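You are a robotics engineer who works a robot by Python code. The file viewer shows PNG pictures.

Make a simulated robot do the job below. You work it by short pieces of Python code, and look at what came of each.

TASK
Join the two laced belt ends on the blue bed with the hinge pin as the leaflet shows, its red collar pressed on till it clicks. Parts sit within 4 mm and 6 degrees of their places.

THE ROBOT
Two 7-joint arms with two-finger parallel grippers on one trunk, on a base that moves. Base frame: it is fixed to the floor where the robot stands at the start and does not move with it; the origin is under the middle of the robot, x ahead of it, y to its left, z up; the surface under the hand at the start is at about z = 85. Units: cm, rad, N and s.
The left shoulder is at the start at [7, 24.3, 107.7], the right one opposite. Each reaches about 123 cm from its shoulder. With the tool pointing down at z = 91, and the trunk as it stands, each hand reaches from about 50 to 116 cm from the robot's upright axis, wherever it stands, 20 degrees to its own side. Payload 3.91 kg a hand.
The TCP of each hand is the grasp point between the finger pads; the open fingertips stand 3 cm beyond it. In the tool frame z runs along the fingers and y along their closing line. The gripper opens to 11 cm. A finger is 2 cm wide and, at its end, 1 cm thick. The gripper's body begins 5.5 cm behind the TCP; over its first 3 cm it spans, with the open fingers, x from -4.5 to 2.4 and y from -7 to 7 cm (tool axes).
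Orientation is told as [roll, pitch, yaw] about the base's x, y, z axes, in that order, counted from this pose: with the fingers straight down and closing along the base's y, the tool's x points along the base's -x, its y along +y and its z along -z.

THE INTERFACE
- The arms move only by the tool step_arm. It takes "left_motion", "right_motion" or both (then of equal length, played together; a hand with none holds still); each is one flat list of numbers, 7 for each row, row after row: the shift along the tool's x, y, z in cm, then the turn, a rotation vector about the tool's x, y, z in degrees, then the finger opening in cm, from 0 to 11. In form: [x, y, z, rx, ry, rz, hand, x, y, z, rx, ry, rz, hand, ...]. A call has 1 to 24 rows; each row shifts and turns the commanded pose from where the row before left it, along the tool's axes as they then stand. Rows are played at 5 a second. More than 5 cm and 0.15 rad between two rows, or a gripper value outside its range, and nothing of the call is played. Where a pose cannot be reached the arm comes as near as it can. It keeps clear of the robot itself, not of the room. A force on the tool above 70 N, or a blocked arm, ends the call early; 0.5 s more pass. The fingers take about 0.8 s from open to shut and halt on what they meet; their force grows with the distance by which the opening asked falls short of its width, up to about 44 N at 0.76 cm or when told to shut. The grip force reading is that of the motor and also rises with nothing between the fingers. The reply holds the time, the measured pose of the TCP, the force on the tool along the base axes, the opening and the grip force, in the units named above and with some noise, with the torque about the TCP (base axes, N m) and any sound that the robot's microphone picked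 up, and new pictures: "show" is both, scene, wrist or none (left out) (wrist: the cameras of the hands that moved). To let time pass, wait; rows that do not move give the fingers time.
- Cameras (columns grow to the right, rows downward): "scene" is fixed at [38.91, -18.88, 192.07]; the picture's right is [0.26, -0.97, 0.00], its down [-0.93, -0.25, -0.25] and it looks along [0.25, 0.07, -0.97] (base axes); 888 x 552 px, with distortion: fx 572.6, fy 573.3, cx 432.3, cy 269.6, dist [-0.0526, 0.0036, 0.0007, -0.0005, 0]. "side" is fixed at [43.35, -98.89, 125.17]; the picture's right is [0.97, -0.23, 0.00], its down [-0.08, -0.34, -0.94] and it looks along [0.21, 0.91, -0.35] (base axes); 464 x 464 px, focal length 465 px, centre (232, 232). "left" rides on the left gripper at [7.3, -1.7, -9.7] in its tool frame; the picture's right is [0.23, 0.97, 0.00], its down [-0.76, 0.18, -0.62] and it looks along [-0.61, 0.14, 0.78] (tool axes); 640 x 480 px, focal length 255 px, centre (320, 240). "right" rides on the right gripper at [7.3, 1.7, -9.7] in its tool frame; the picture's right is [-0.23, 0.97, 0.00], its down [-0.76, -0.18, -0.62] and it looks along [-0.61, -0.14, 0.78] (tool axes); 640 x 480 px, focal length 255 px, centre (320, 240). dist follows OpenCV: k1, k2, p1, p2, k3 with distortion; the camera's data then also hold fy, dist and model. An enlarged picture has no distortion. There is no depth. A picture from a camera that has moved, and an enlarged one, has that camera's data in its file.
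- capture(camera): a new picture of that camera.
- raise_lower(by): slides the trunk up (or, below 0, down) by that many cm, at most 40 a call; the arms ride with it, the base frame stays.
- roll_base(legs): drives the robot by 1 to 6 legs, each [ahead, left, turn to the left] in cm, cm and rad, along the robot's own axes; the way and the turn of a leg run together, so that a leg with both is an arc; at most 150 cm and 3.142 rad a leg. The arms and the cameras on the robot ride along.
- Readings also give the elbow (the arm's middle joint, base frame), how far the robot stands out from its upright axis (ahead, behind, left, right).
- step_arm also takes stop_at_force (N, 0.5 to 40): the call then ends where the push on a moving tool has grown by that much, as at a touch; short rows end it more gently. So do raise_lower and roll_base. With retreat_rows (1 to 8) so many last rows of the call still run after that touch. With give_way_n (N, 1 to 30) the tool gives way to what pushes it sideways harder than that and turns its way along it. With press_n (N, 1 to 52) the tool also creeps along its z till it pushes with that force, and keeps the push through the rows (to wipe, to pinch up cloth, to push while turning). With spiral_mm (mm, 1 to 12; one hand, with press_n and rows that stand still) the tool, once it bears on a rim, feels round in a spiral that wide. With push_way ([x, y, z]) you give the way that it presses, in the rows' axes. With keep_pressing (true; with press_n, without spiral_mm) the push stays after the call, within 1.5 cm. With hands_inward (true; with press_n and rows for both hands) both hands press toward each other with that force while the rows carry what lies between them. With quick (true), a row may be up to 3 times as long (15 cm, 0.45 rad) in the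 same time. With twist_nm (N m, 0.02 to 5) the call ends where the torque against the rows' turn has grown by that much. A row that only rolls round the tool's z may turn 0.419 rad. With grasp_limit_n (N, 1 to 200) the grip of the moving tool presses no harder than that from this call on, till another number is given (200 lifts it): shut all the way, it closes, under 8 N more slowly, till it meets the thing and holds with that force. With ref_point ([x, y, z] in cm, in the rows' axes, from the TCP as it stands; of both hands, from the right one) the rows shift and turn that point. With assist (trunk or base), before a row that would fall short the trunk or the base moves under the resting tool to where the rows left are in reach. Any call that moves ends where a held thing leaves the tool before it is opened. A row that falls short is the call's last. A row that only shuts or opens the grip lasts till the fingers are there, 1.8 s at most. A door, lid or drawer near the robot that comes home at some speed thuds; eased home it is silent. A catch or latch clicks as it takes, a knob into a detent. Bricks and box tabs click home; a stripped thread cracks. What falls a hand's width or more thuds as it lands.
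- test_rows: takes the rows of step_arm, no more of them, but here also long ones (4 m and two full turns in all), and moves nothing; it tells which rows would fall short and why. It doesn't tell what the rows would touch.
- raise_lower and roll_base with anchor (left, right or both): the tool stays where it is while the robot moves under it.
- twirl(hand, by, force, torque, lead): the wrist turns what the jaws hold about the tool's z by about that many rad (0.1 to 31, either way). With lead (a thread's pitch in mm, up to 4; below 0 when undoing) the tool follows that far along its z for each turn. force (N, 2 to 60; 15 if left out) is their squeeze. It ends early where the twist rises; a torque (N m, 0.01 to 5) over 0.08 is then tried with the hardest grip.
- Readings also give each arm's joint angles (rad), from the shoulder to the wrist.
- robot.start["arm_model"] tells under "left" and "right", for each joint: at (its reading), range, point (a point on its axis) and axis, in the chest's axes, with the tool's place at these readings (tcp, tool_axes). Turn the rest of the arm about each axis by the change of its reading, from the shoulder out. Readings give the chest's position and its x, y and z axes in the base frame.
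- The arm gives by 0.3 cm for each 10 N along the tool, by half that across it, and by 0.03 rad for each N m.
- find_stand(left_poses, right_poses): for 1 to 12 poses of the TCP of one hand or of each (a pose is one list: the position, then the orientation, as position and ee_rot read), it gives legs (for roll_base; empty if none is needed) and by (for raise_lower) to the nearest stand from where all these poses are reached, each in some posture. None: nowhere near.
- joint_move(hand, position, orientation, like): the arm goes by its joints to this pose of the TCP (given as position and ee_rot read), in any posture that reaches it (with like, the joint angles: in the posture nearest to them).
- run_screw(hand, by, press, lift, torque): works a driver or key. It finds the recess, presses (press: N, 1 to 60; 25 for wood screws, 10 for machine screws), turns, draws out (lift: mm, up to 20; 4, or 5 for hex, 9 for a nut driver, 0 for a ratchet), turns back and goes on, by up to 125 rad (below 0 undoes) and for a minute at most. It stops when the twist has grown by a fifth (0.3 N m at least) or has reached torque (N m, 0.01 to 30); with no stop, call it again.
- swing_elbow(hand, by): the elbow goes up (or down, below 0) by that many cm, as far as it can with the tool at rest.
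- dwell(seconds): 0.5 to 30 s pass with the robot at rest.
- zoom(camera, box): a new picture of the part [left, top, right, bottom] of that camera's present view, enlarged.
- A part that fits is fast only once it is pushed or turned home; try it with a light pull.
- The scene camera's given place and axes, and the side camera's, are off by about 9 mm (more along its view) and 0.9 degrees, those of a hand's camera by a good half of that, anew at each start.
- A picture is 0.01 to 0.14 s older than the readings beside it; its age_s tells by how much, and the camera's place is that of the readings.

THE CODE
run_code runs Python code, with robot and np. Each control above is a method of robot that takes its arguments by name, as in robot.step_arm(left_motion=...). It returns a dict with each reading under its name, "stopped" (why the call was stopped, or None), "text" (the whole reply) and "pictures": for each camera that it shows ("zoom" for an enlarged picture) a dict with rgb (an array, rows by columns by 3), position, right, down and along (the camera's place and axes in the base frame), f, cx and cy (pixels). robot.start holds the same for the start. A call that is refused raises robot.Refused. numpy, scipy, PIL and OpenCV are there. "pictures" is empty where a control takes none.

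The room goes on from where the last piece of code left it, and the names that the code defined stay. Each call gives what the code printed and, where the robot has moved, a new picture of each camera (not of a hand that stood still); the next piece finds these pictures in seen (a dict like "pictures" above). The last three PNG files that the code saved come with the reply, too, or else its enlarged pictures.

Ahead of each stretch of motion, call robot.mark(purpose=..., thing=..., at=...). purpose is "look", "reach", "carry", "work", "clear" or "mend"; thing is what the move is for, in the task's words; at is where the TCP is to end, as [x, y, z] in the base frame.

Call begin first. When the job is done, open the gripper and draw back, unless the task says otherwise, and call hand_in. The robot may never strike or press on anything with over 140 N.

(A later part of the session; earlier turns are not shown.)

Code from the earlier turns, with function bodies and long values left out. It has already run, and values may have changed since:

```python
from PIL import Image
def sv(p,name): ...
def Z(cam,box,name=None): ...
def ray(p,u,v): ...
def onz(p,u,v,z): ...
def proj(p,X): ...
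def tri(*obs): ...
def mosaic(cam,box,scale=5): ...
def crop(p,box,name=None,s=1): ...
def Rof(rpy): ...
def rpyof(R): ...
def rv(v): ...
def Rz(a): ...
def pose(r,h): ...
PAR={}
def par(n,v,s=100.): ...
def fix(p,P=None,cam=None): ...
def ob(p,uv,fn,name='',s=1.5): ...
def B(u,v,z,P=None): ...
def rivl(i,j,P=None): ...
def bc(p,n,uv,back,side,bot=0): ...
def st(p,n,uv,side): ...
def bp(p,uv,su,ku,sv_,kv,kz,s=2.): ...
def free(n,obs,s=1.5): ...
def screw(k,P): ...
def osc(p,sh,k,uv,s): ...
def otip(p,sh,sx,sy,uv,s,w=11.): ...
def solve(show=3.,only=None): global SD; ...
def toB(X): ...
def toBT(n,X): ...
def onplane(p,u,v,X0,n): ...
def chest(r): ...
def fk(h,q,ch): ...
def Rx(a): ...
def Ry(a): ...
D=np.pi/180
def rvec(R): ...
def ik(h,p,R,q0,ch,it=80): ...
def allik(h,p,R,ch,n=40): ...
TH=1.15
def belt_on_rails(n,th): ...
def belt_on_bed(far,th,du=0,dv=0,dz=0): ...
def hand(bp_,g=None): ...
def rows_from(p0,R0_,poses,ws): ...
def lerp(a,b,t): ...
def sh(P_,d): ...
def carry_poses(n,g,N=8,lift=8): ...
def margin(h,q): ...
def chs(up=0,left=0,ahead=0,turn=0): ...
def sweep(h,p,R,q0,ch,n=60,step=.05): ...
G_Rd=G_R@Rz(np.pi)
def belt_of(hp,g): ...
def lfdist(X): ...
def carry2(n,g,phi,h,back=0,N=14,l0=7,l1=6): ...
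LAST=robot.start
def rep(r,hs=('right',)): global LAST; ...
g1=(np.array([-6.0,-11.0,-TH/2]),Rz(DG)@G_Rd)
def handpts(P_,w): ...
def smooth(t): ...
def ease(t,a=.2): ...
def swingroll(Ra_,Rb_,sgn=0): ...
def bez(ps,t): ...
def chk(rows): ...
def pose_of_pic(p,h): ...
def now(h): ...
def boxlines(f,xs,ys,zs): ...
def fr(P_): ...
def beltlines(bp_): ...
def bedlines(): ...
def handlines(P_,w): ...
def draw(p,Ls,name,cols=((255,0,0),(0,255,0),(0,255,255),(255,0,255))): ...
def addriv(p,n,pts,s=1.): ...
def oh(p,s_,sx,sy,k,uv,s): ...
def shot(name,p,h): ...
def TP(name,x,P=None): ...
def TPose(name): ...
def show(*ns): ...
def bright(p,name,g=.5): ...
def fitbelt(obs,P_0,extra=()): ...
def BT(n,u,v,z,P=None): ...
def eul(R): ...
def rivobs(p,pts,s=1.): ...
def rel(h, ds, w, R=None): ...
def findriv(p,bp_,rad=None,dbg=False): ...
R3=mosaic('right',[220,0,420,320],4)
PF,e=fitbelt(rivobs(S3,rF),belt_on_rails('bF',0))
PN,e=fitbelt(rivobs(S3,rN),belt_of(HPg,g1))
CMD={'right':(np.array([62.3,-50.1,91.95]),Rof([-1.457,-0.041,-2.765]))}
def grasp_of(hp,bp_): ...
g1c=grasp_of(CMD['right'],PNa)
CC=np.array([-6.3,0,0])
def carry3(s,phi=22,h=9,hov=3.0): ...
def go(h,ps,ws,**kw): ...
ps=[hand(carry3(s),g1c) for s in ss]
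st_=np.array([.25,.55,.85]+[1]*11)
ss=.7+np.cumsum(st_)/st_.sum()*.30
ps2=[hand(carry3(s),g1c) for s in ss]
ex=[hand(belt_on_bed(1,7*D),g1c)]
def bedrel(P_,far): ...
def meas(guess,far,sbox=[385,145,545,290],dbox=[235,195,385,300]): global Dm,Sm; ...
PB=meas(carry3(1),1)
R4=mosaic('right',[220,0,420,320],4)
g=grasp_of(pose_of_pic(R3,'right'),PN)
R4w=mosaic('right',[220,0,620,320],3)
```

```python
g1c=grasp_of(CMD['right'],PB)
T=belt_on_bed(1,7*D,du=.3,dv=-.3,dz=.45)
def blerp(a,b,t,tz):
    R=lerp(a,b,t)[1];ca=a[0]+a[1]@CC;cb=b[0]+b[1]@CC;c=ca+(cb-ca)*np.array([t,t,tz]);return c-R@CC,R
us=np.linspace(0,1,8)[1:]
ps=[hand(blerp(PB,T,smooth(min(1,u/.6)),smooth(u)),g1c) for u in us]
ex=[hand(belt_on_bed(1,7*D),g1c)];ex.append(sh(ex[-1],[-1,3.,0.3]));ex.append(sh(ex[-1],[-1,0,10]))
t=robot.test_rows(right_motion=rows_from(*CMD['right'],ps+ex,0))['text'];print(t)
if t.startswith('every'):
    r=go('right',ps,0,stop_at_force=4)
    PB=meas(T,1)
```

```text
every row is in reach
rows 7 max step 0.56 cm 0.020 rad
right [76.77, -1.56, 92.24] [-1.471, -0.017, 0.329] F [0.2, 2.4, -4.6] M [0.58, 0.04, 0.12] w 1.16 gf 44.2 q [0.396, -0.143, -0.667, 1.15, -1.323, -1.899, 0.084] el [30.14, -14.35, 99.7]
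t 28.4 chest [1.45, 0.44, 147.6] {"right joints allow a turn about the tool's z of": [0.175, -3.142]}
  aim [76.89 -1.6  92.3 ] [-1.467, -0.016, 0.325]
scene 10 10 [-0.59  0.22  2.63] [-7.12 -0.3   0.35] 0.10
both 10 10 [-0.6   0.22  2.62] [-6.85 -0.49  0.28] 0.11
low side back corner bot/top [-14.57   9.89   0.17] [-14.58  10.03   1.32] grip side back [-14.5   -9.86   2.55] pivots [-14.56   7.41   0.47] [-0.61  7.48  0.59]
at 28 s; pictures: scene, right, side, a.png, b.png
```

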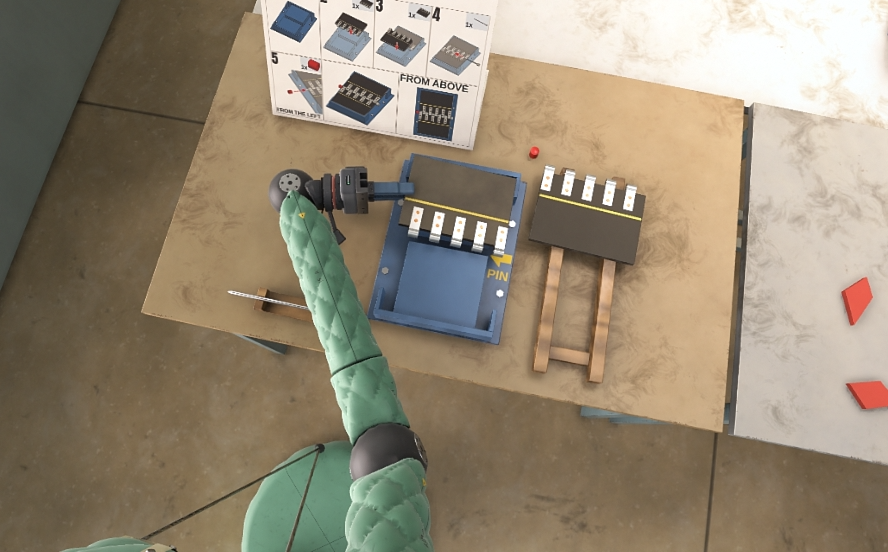

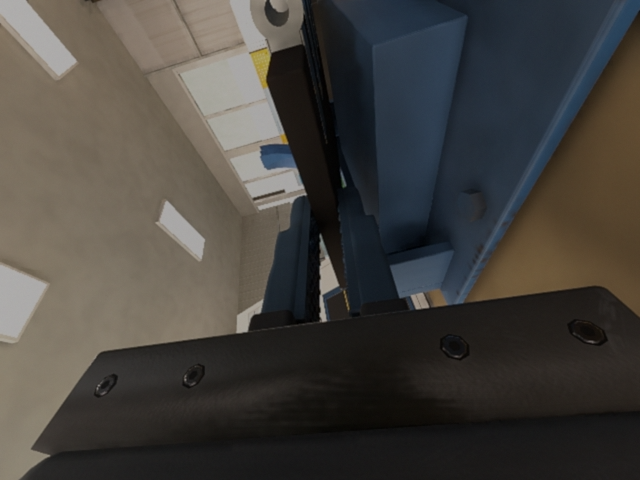

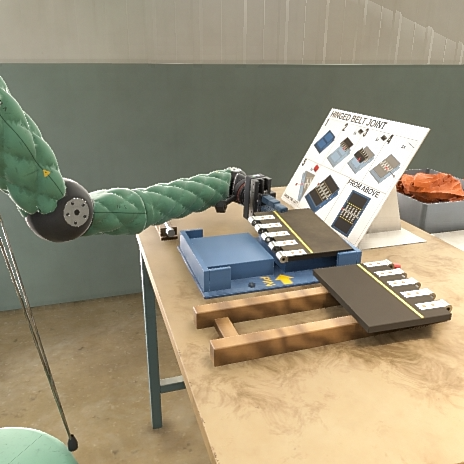

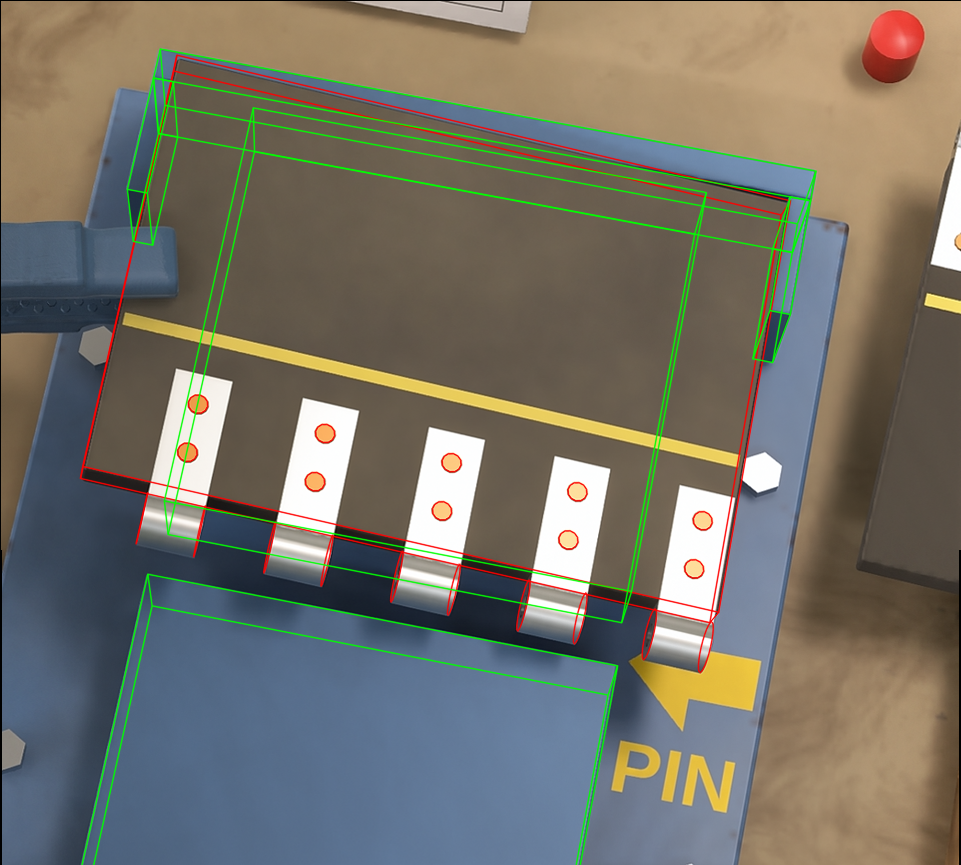

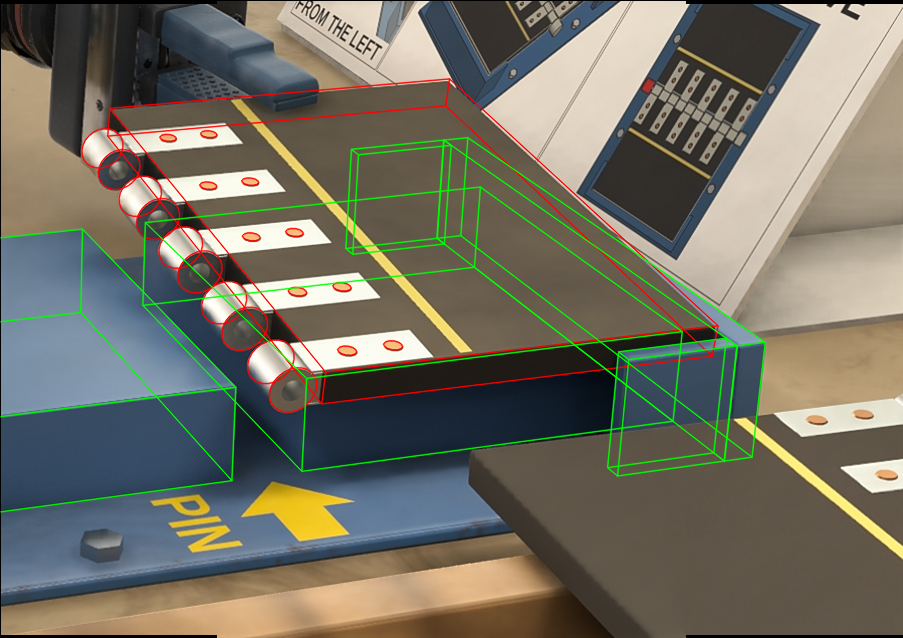

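```python
g1c=grasp_of(CMD['right'],PB)
T=belt_on_bed(1,6.85*D,du=-.02,dv=-.06,dz=-.12)
ps=[hand(blerp(PB,T,t,tz),g1c) for t,tz in[(.4,.25),(.8,.55),(1,.85),(1,1)]]
r=go('right',ps,0,stop_at_force=8)
PB=meas(T,1)
```

```text
rows 4 max step 0.27 cm 0.004 rad
right [77.29, -1.22, 91.51] [-1.484, -0.023, 0.314] F [-1.9, 4.0, -3.6] M [0.38, -0.04, -0.18] w 1.16 gf 43.6 q [0.412, -0.154, -0.661, 1.105, -1.326, -1.902, 0.113] el [30.52, -13.48, 100.34]
t 29.5 chest [1.44, 0.48, 147.6] {"right joints allow a turn about the tool's z of": [0.175, -3.142]}
  aim [77.36 -1.51 91.64] [-1.47, -0.025, 0.32]
scene 10 10 [-1.   -0.    2.05] [-6.31  0.26 -0.46] 0.06
both 10 10 [-0.98 -0.01  2.1 ] [-6.03 -0.09 -0.49] 0.16
low side back corner bot/top [-14.84   9.89  -0.12] [-14.84  10.01   1.03] grip side back [-15.01  -9.9    1.98] pivots [-14.86   7.4    0.15] [-0.91  7.28  0.17]
at 30 s; pictures: scene, right, side, a.png, b.png
```

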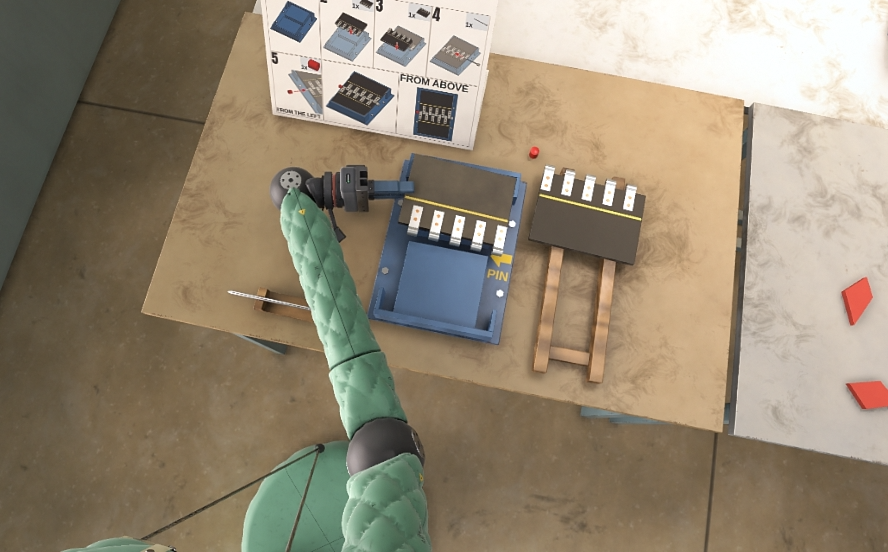

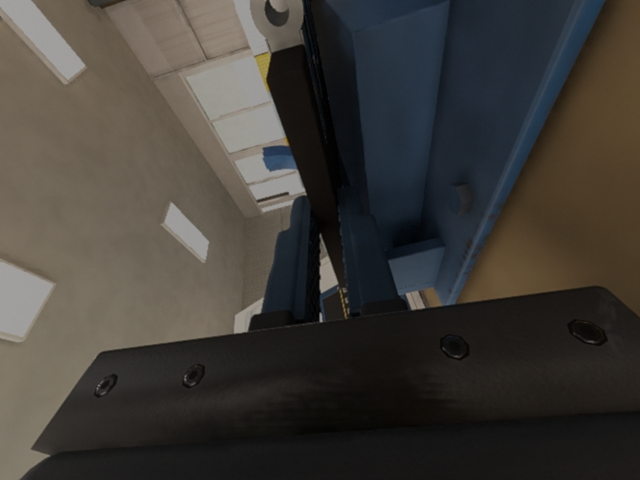

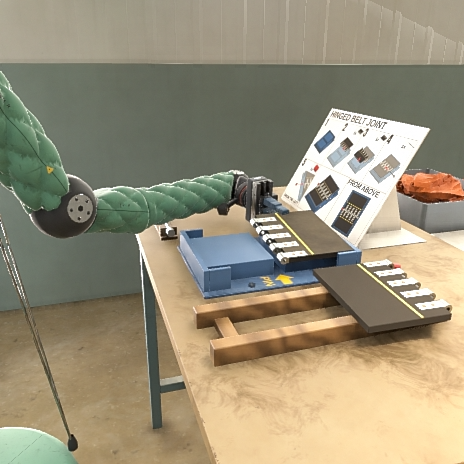

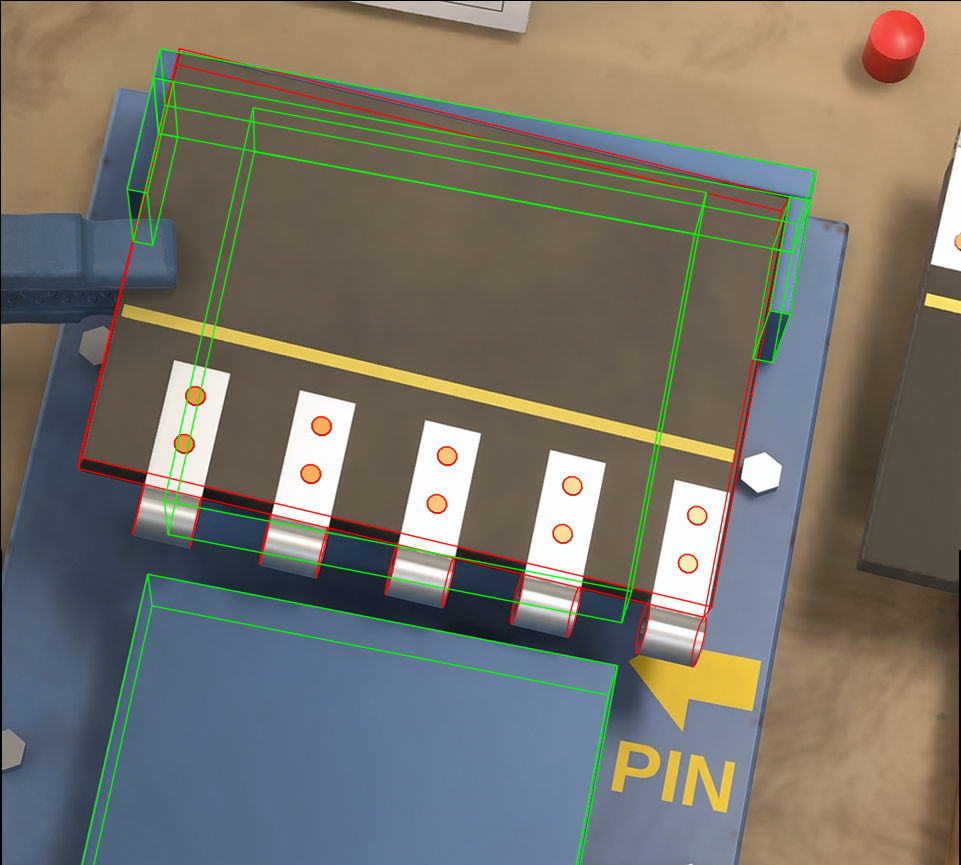

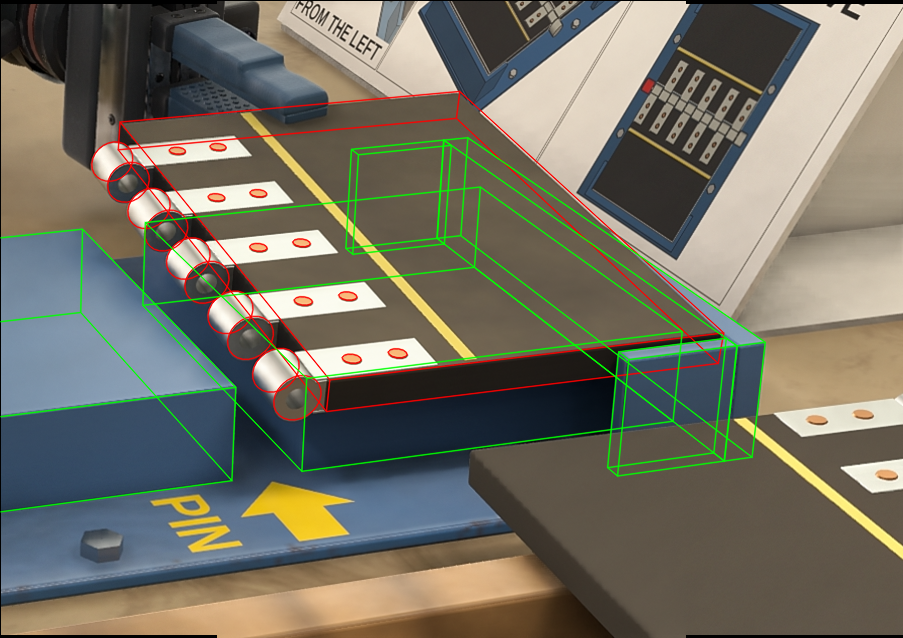

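```python
Ub=Rz(PAR['bed'][2])[:,0];Vb=Rz(PAR['bed'][2])[:,1];Zb=np.array([0,0,1.])
c=CMD['right']
ps=[sh(c,-Ub*a-Vb*b) for a,b in[(.05,0),(.1,.02),(.1,.05),(.1,.08),(.1,.1)]]
r=go('right',ps,[2,3,4,5,6.1])
PB=meas(belt_on_bed(1,0),1)
```

```text
rows 5 max step 0.05 cm 0.000 rad
right [77.42, -1.57, 91.65] [-1.472, -0.027, 0.323] F [-0.3, -0.3, -0.9] M [0.0, -0.01, -0.04] w 6.15 gf 0.0 q [0.408, -0.152, -0.658, 1.115, -1.319, -1.894, 0.113] el [30.82, -13.85, 100.02]
t 32.4 chest [1.44, 0.37, 147.66] {"right joints allow a turn about the tool's z of": [0.0, -3.142]}
  aim [77.27 -1.62 91.64] [-1.47, -0.025, 0.32]
scene 10 10 [-0.93 -0.17  1.16] [-0.06  0.26 -0.53] 0.09
both 10 10 [-0.89 -0.17  1.23] [ 0.01 -0.   -0.52] 0.26
low side back corner bot/top [-14.75   9.91   0.09] [-14.75   9.91   1.24] grip side back [-14.93  -9.99   0.08] pivots [-14.78   7.41   0.09] [-0.83  7.28  0.09]
at 32 s; pictures: scene, right, side, a.png, b.png
```

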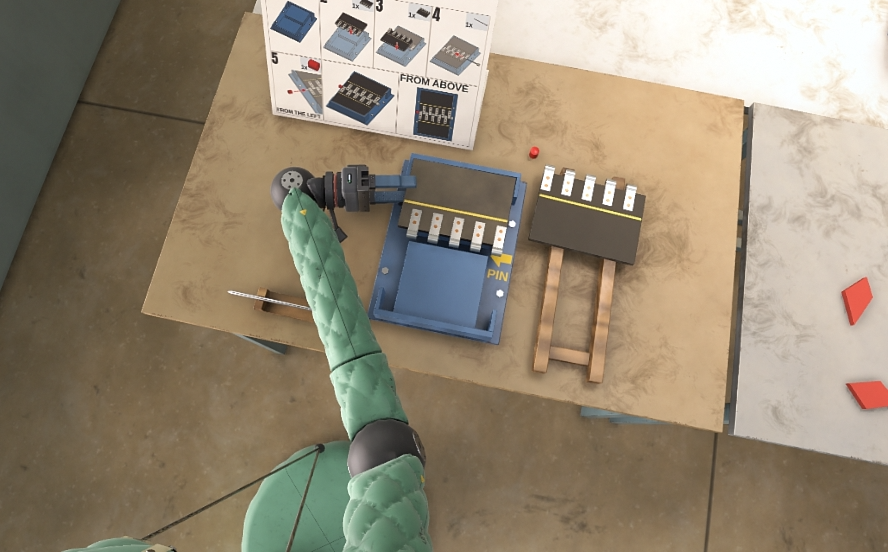

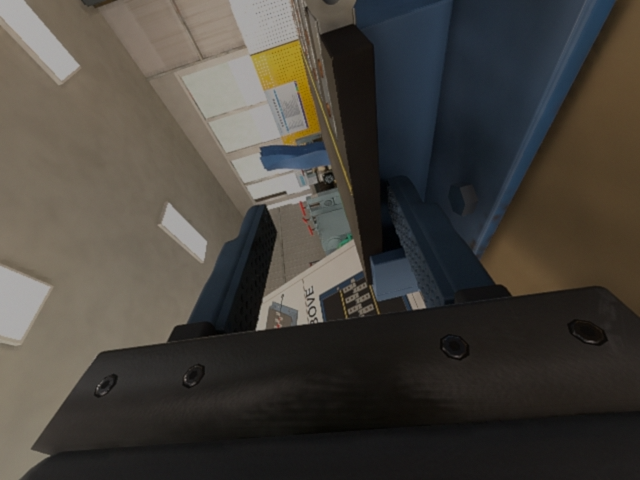

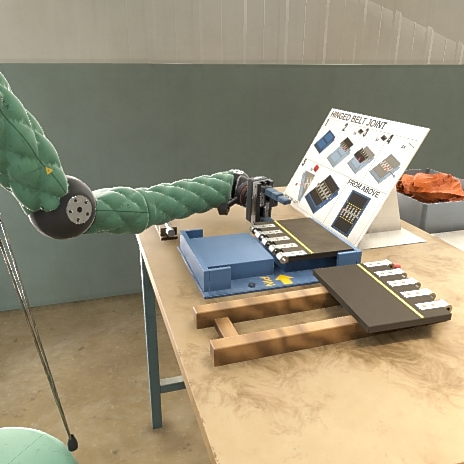

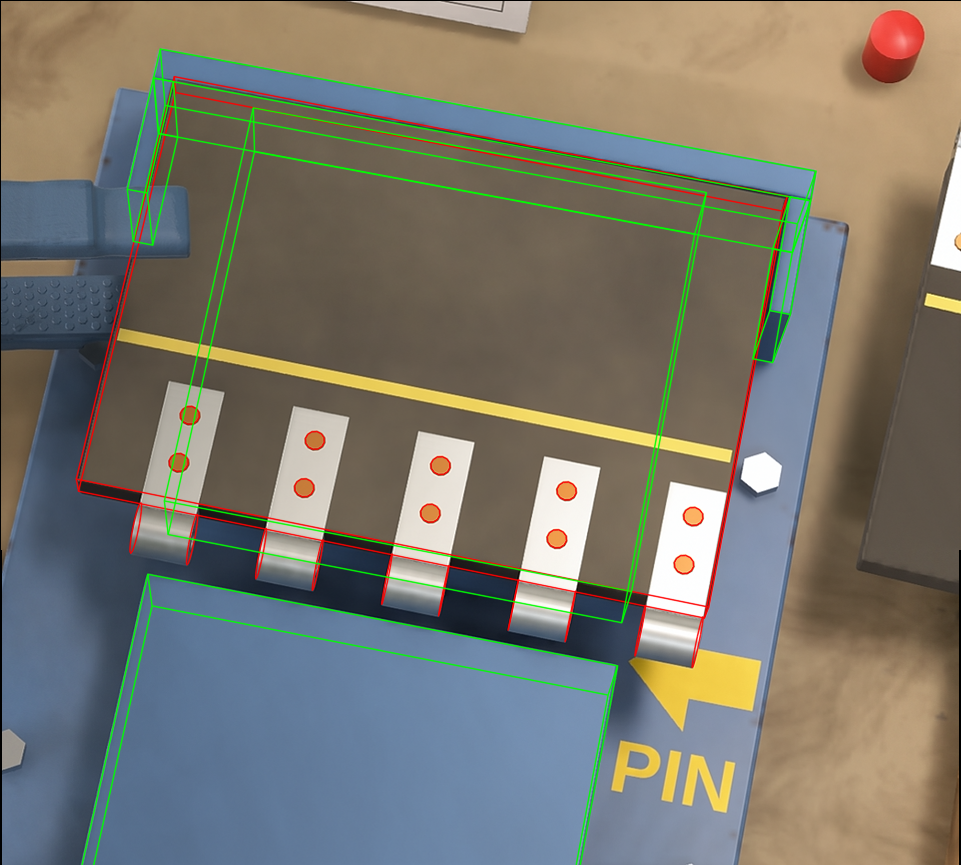

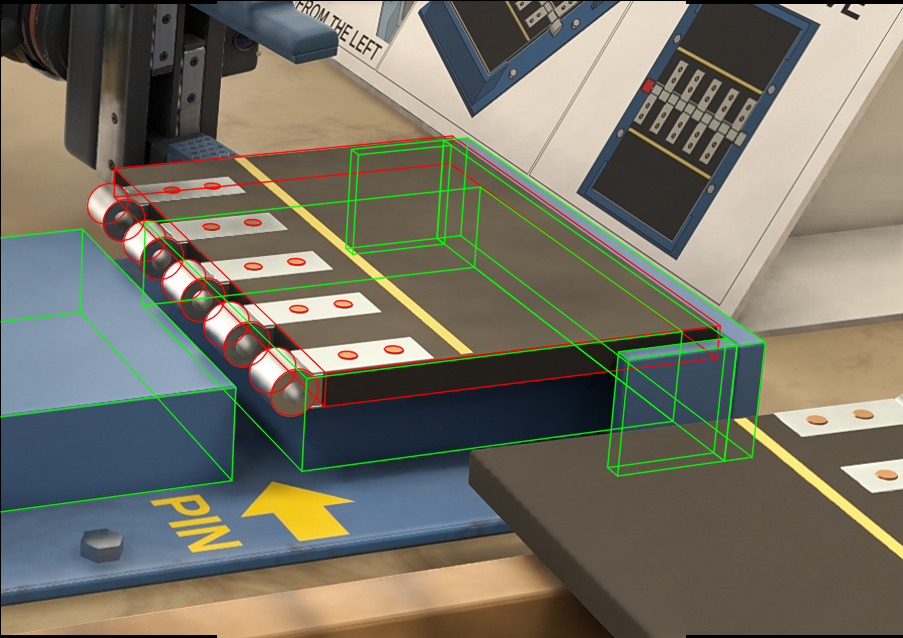

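```python
PB1=PB
TH=1.2;BC=np.array([[1.8,10,0],[1.8,-10,0],[-14,10,-TH],[-14,-10,-TH]])
Sx=mosaic('scene',[505,150,665,395],6);Dx=mosaic('side',[180,245,464,375],6)
a=findriv(Sx,PF);b=findriv(Dx,PF);PF,e=fitbelt(rivobs(Sx,a)+rivobs(Dx,b),PF);print(PF[0],eul(PF[1]),e)
rails=boxlines(B,(-20,20),(-21.4,-19),(-3.95,-.95))+boxlines(B,(-20,20),(-31.4,-29),(-3.95,-.95))
draw(Sx,[beltlines(PF),rails],'a.png');draw(Dx,[beltlines(PF),rails],'b.png')
g2=(np.array([-6.4,-10.85,-TH/2]),G_Rd)
def tilted(P_,th,pv=6.0):
    piv=np.array([0,pv,-TH]);R=P_[1]@Rx(-th);return P_[0]+P_[1]@piv-R@piv,R
HP2=hand(tilted(PF,7*D),g2);PRE2=sh(HP2,-3.6*HP2[1][:,2]+[0,0,-.3]);print(HP2[0],handpts(HP2,6.2)[:,2].min())
c=CMD['right'];DROP=20
END=sh(PRE2,[0.18,0,DROP+1.2])
def back(s,phi):
    t=float(ease(np.clip((s-.1)/.9,0,1),.12));e0=rpyof(c[1]);e1=rpyof(END[1]);e1[2]%=2*np.pi
    e=e0+(e1-e0)*t;e[0]+=phi*D*np.sin(np.pi*t)
    out=c[0]-2.8*c[1][:,2]*np.array([1,1,0])
    if s<=.125: return c[0]+(out-c[0])*(s/.125)**1.3,Rof(e)
    u=float(ease(np.array((s-.125)/.875*.93+.07),.15));u0=float(ease(np.array(.07),.15));u=(u-u0)/(1-u0)
    return bez([out,out+[-2,3,14],[62,-12,114],[70,-42,114],END[0]],u),Rof(e)
for phi in(0,5,10,15,20,25):
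    ps=[back(s,phi) for s in np.linspace(0,1,25)[1:]];rows=rows_from(*c,ps,6.2);chk(rows)
    print(phi,robot.test_rows(right_motion=rows)['text'])
for s in np.linspace(0,1,25)[1:10]:
    p=back(s,15);print(toB(fr(p)(1,3.1,3)),toB(fr(p)(-1,4.1,3)),handpts(p,6.2)[:,2].min())
```

```text
[ 89.57 -36.92  89.38] [-0.02 -0.77  0.92] 0.44857515044292845
[ 83.32 -47.67  90.74] 85.87550950793009
rows 24 max step 4.29 cm 0.149 rad
0 every row is in reach
rows 24 max step 4.29 cm 0.150 rad
5 every row is in reach
rows 24 max step 4.29 cm 0.153 rad
10 every row is in reach
rows 24 max step 4.29 cm 0.156 rad
15 every row is in reach
rows 24 max step 4.29 cm 0.161 rad
20 every row is in reach
rows 24 max step 4.29 cm 0.166 rad
25 right hand would fall short: row 23, 24 (row 23: joint 6, 7 at its end (1 is at the shoulder); short by 0.4 cm and 0.017 rad; another posture of the arm reaches the last pose; with assist the robot looks for a place from which the rows are in reach)
[ 6.75  8.92 88.23] [ 8.68  9.52 87.29] 86.61871043158244
[ 6.5   9.86 88.23] [ 8.43 10.47 87.29] 86.61871043158244
[ 6.24 10.97 88.22] [ 8.16 11.6  87.28] 86.6376395975599
[ 6.09 11.32 89.96] [ 7.96 12.08 89.02] 88.54516603554332
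[ 5.7  11.45 92.38] [ 7.45 12.47 91.43] 91.27021377595125
[ 5.04 11.09 94.85] [ 6.6  12.39 93.91] 93.86642067524849
[ 4.2  10.17 97.12] [ 5.52 11.72 96.19] 96.14929277689268
[ 3.26  8.73 99.2 ] [ 4.31 10.47 98.27] 98.23166313623776
[  2.32   6.78 101.06] [  3.06   8.67 100.14] 100.11052029340195
at 32 s; pictures: scene, side, a.png, b.png
```

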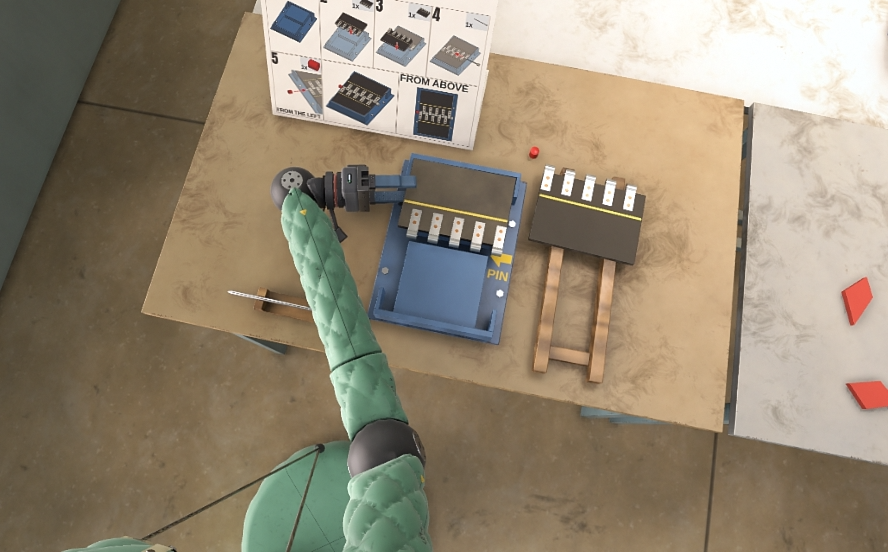

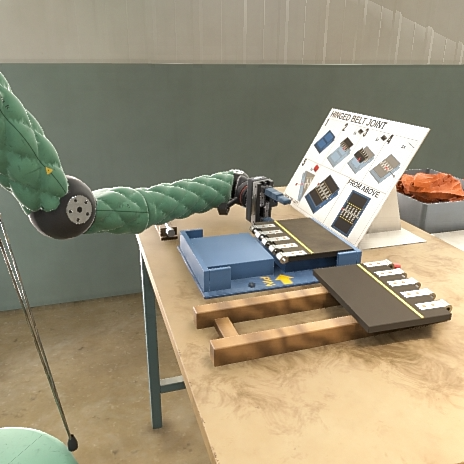

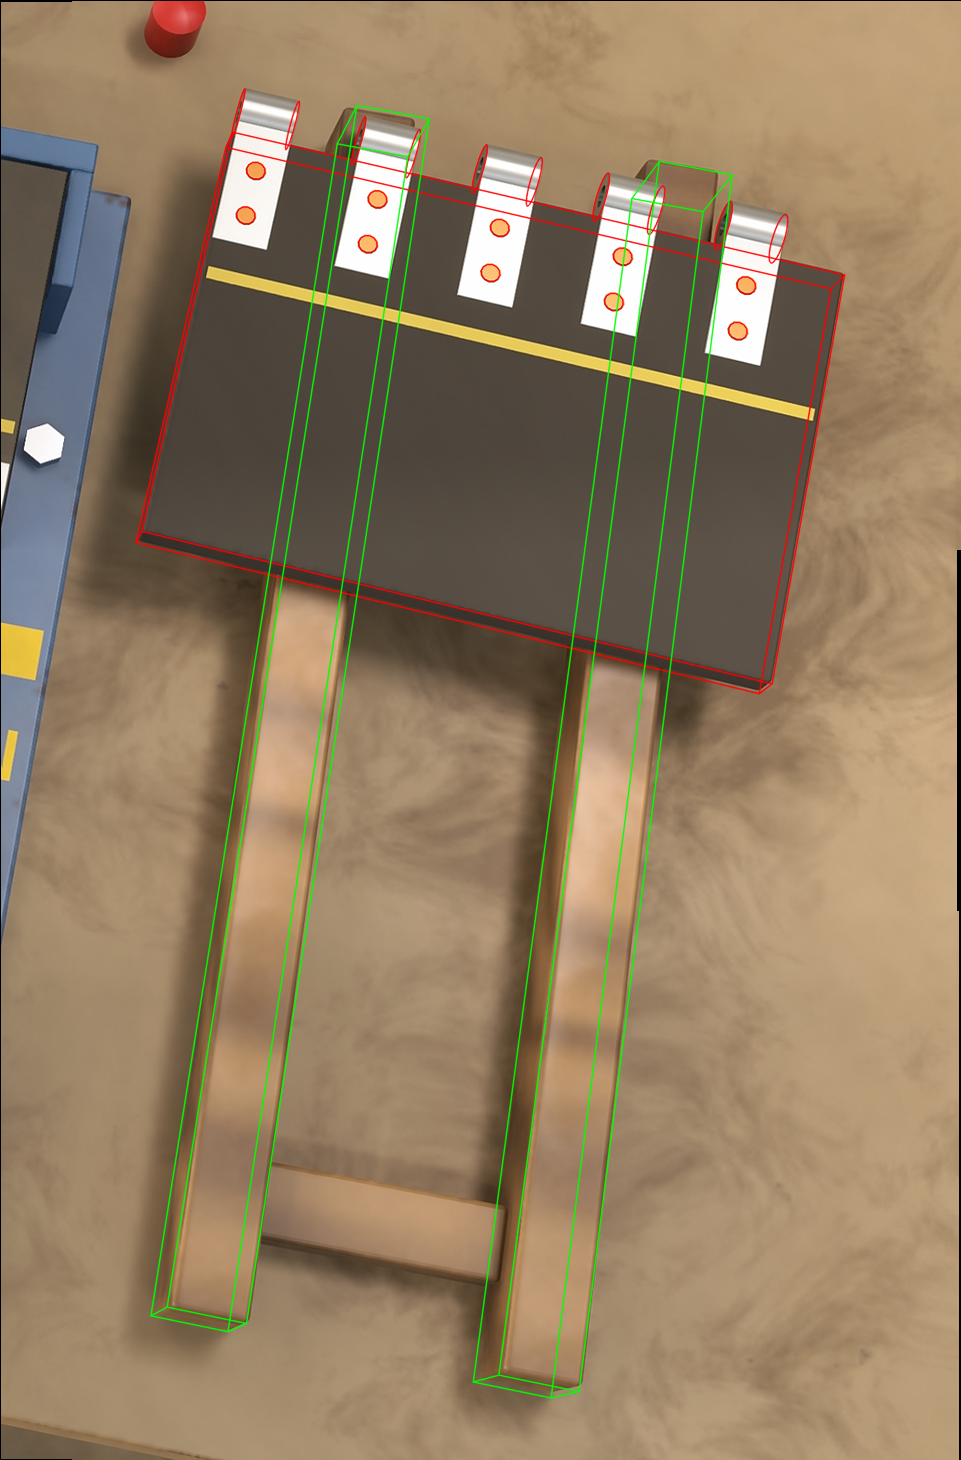

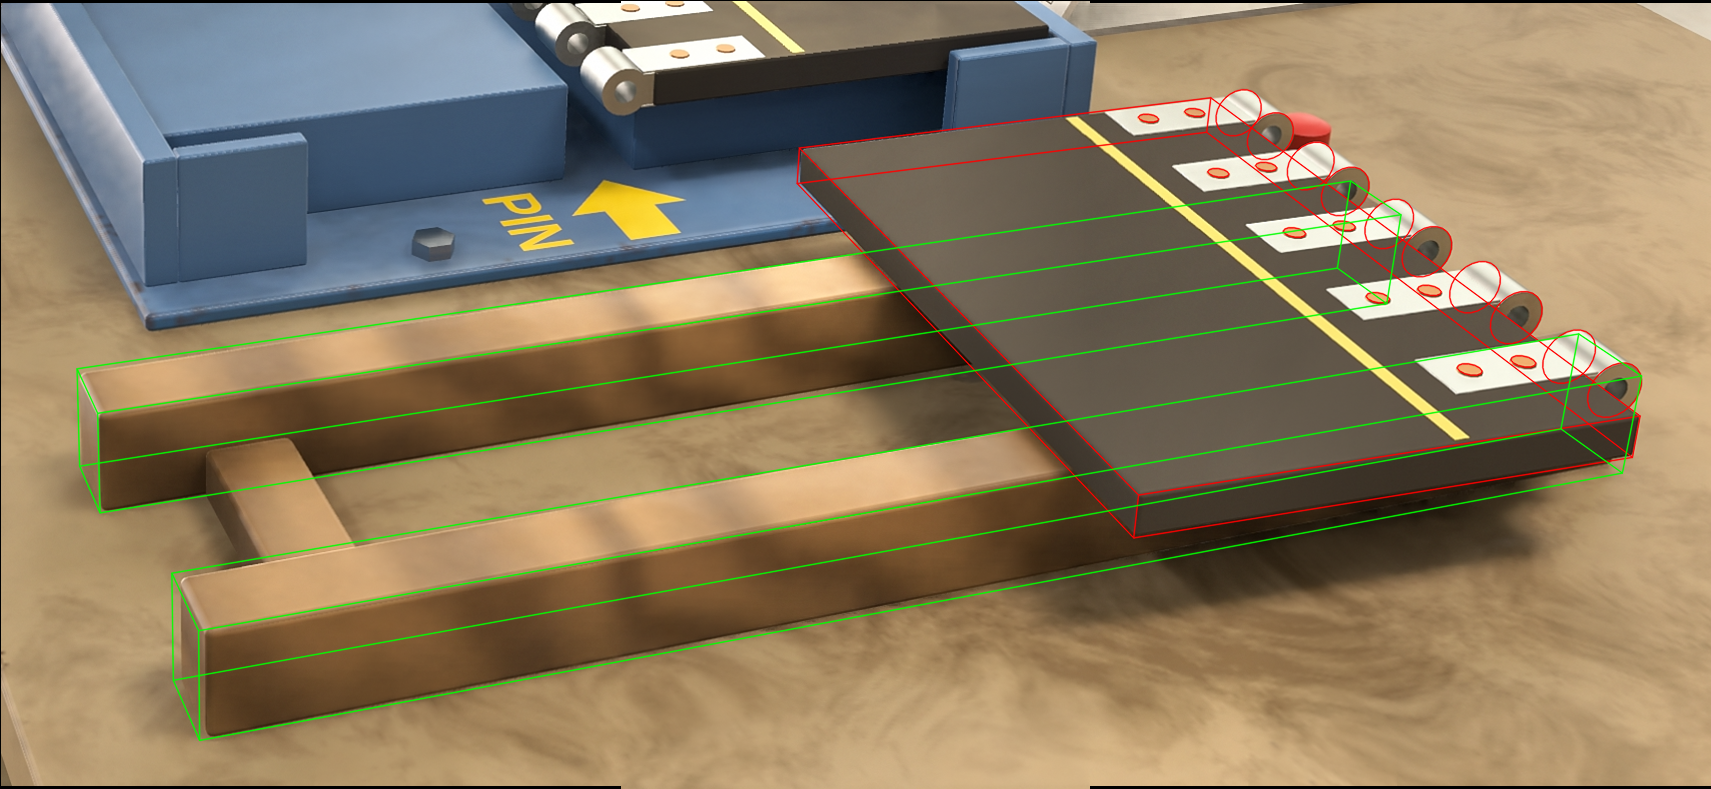

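```python
c=CMD['right'];dout=-c[1][:,2]*np.array([1,1,0])
ps1=[sh(c,dout*a+Zb*b) for a,b in[(.6,0),(1.7,0),(2.8,.1),(3.5,1.6),(3.8,4.2)]]
c1=ps1[-1]
def back(s,phi):
    t=float(ease(np.array(s),.13));e0=rpyof(c1[1]);e1=rpyof(END[1]);e1[2]%=2*np.pi
    e=e0+(e1-e0)*t;e[0]+=phi*D*np.sin(np.pi*t)
    u=1-(1-s)**1.35
    return bez([c1[0],c1[0]+[-2,1,10],[62,-10,112],[68,-40,114],END[0]],u),Rof(e)
for phi in(3,15,9):
    ps=[back(s,phi) for s in np.linspace(0,1,17)[1:]]
    ex=[sh(HP2,[0,0,DROP]),sh(HP2,[0,0,DROP+6]),sh(hand(belt_on_bed(0,10*D,dz=4),g2),[0,0,DROP]),sh(hand(belt_on_bed(0,10*D),g2),[0,0,DROP])]
    t=robot.test_rows(right_motion=rows_from(*c,ps1[2:]+ps+ex,6.2))['text'];print(phi,t)
if t.startswith('every'):
    robot.mark(purpose='clear',thing='first belt end',at=[float(x) for x in c1[0]])
    r=go('right',ps1,6.2)
    if not r['stopped']:
        robot.mark(purpose='reach',thing='second belt end',at=[float(x) for x in HP2[0]])
        r=go('right',[back(s,9) for s in np.linspace(0,1,25)[1:]],6.2)
```

```text
3 every row is in reach
15 every row is in reach
9 every row is in reach
rows 5 max step 2.62 cm 0.000 rad
right [76.26, 1.96, 95.69] [-1.472, -0.027, 0.323] F [0.8, -0.2, -0.8] M [0.0, 0.01, -0.01] w 6.15 gf 0.0 q [0.438, -0.15, -0.744, 1.175, -1.288, -1.986, 0.052] el [31.96, -13.69, 101.05]
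t 34.4 chest [1.44, 0.38, 147.66] {"right joints allow a turn about the tool's z of": [0.175, -2.967]}
  aim [76.07  1.97 95.84] [-1.47, -0.025, 0.32]
rows 24 max step 3.44 cm 0.138 rad
right [83.44, -51.26, 112.07] [-1.443, 0.015, -3.128] F [0.2, -0.3, -0.2] M [-0.04, -0.01, 0.01] w 6.15 gf 0.1 q [0.953, 0.984, -1.171, 1.049, -0.344, 1.52, -0.295] el [34.4, -67.59, 129.77]
t 40.5 chest [1.6, -0.38, 147.63] {"right joints allow a turn about the tool's z of": [3.491, -2.967]}
  aim [ 83.55 -51.25 112.08] [-1.448, 0.013, -3.126]
at 41 s; pictures: scene, right, left, side
```

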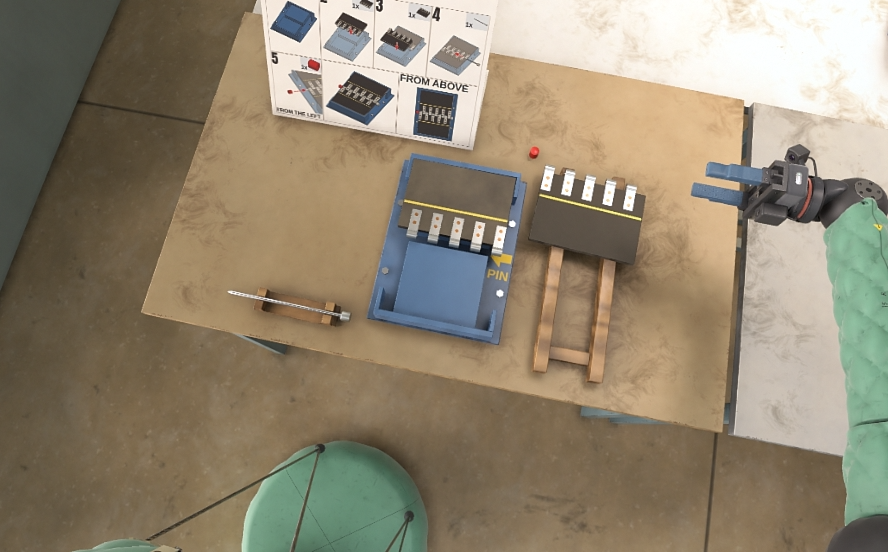

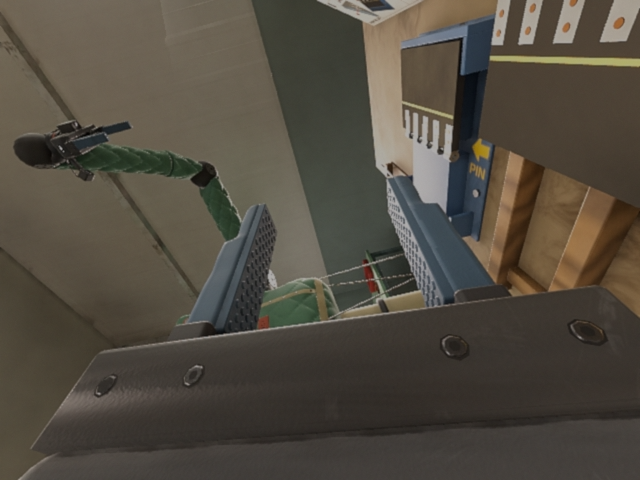

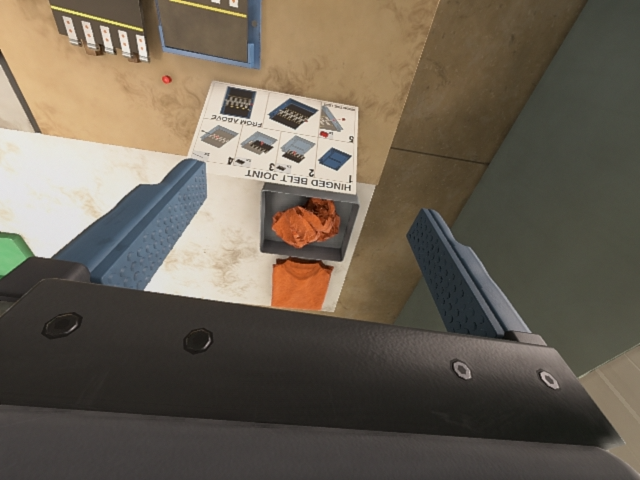

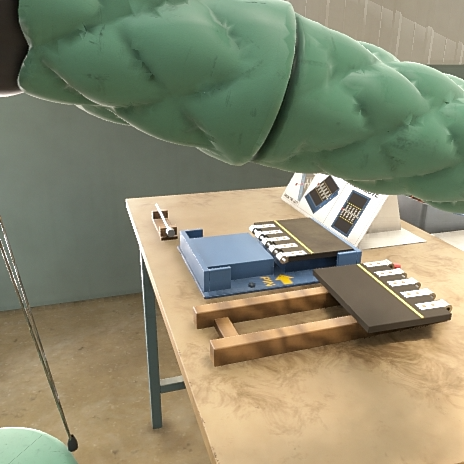

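```python
before=np.array(LAST['right_position'])
r=rep(robot.raise_lower(by=-20),('right','left'))
CMD['right']=sh(CMD['right'],np.array(r['right_position'])-before)
R5=mosaic('right',[200,0,520,300],3);S5=mosaic('scene',[600,165,780,285],6)
draw(R5,[beltlines(PF),handlines(pose_of_pic(R5,'right'),6.18)],'a.png');draw(S5,[beltlines(PF),handlines(pose(r,'right'),6.18),handlines(pose_of_pic(R5,'right'),6.18)],'b.png')
print(pose_of_pic(R5,'right')[0],CMD['right'][0],PRE2[0])
```

```text
right [83.44, -51.25, 92.13] [-1.443, 0.015, -3.129] F [0.2, -0.1, -0.8] M [-0.03, -0.02, -0.01] w 6.15 gf 0.0 q [0.962, 0.983, -1.185, 1.04, -0.337, 1.522, -0.3] el [34.75, -67.21, 110.17]
left [82.31, 15.54, 140.68] [0.004, 0.002, -0.001] F [0.1, -0.1, -0.4] M [0.01, 0.02, 0.0] w 11.0 gf 0.0 q [1.768, 0.583, -1.234, 1.506, 1.714, -2.016, 0.983] el [52.76, 51.15, 138.39]
t 43.8 chest [1.26, -0.36, 127.65] {}
[ 83.37 -51.15  92.17] [ 83.55 -51.24  92.14] [ 83.37 -51.25  90.88]
at 44 s; pictures: scene, right, left, side, a.png, b.png
```

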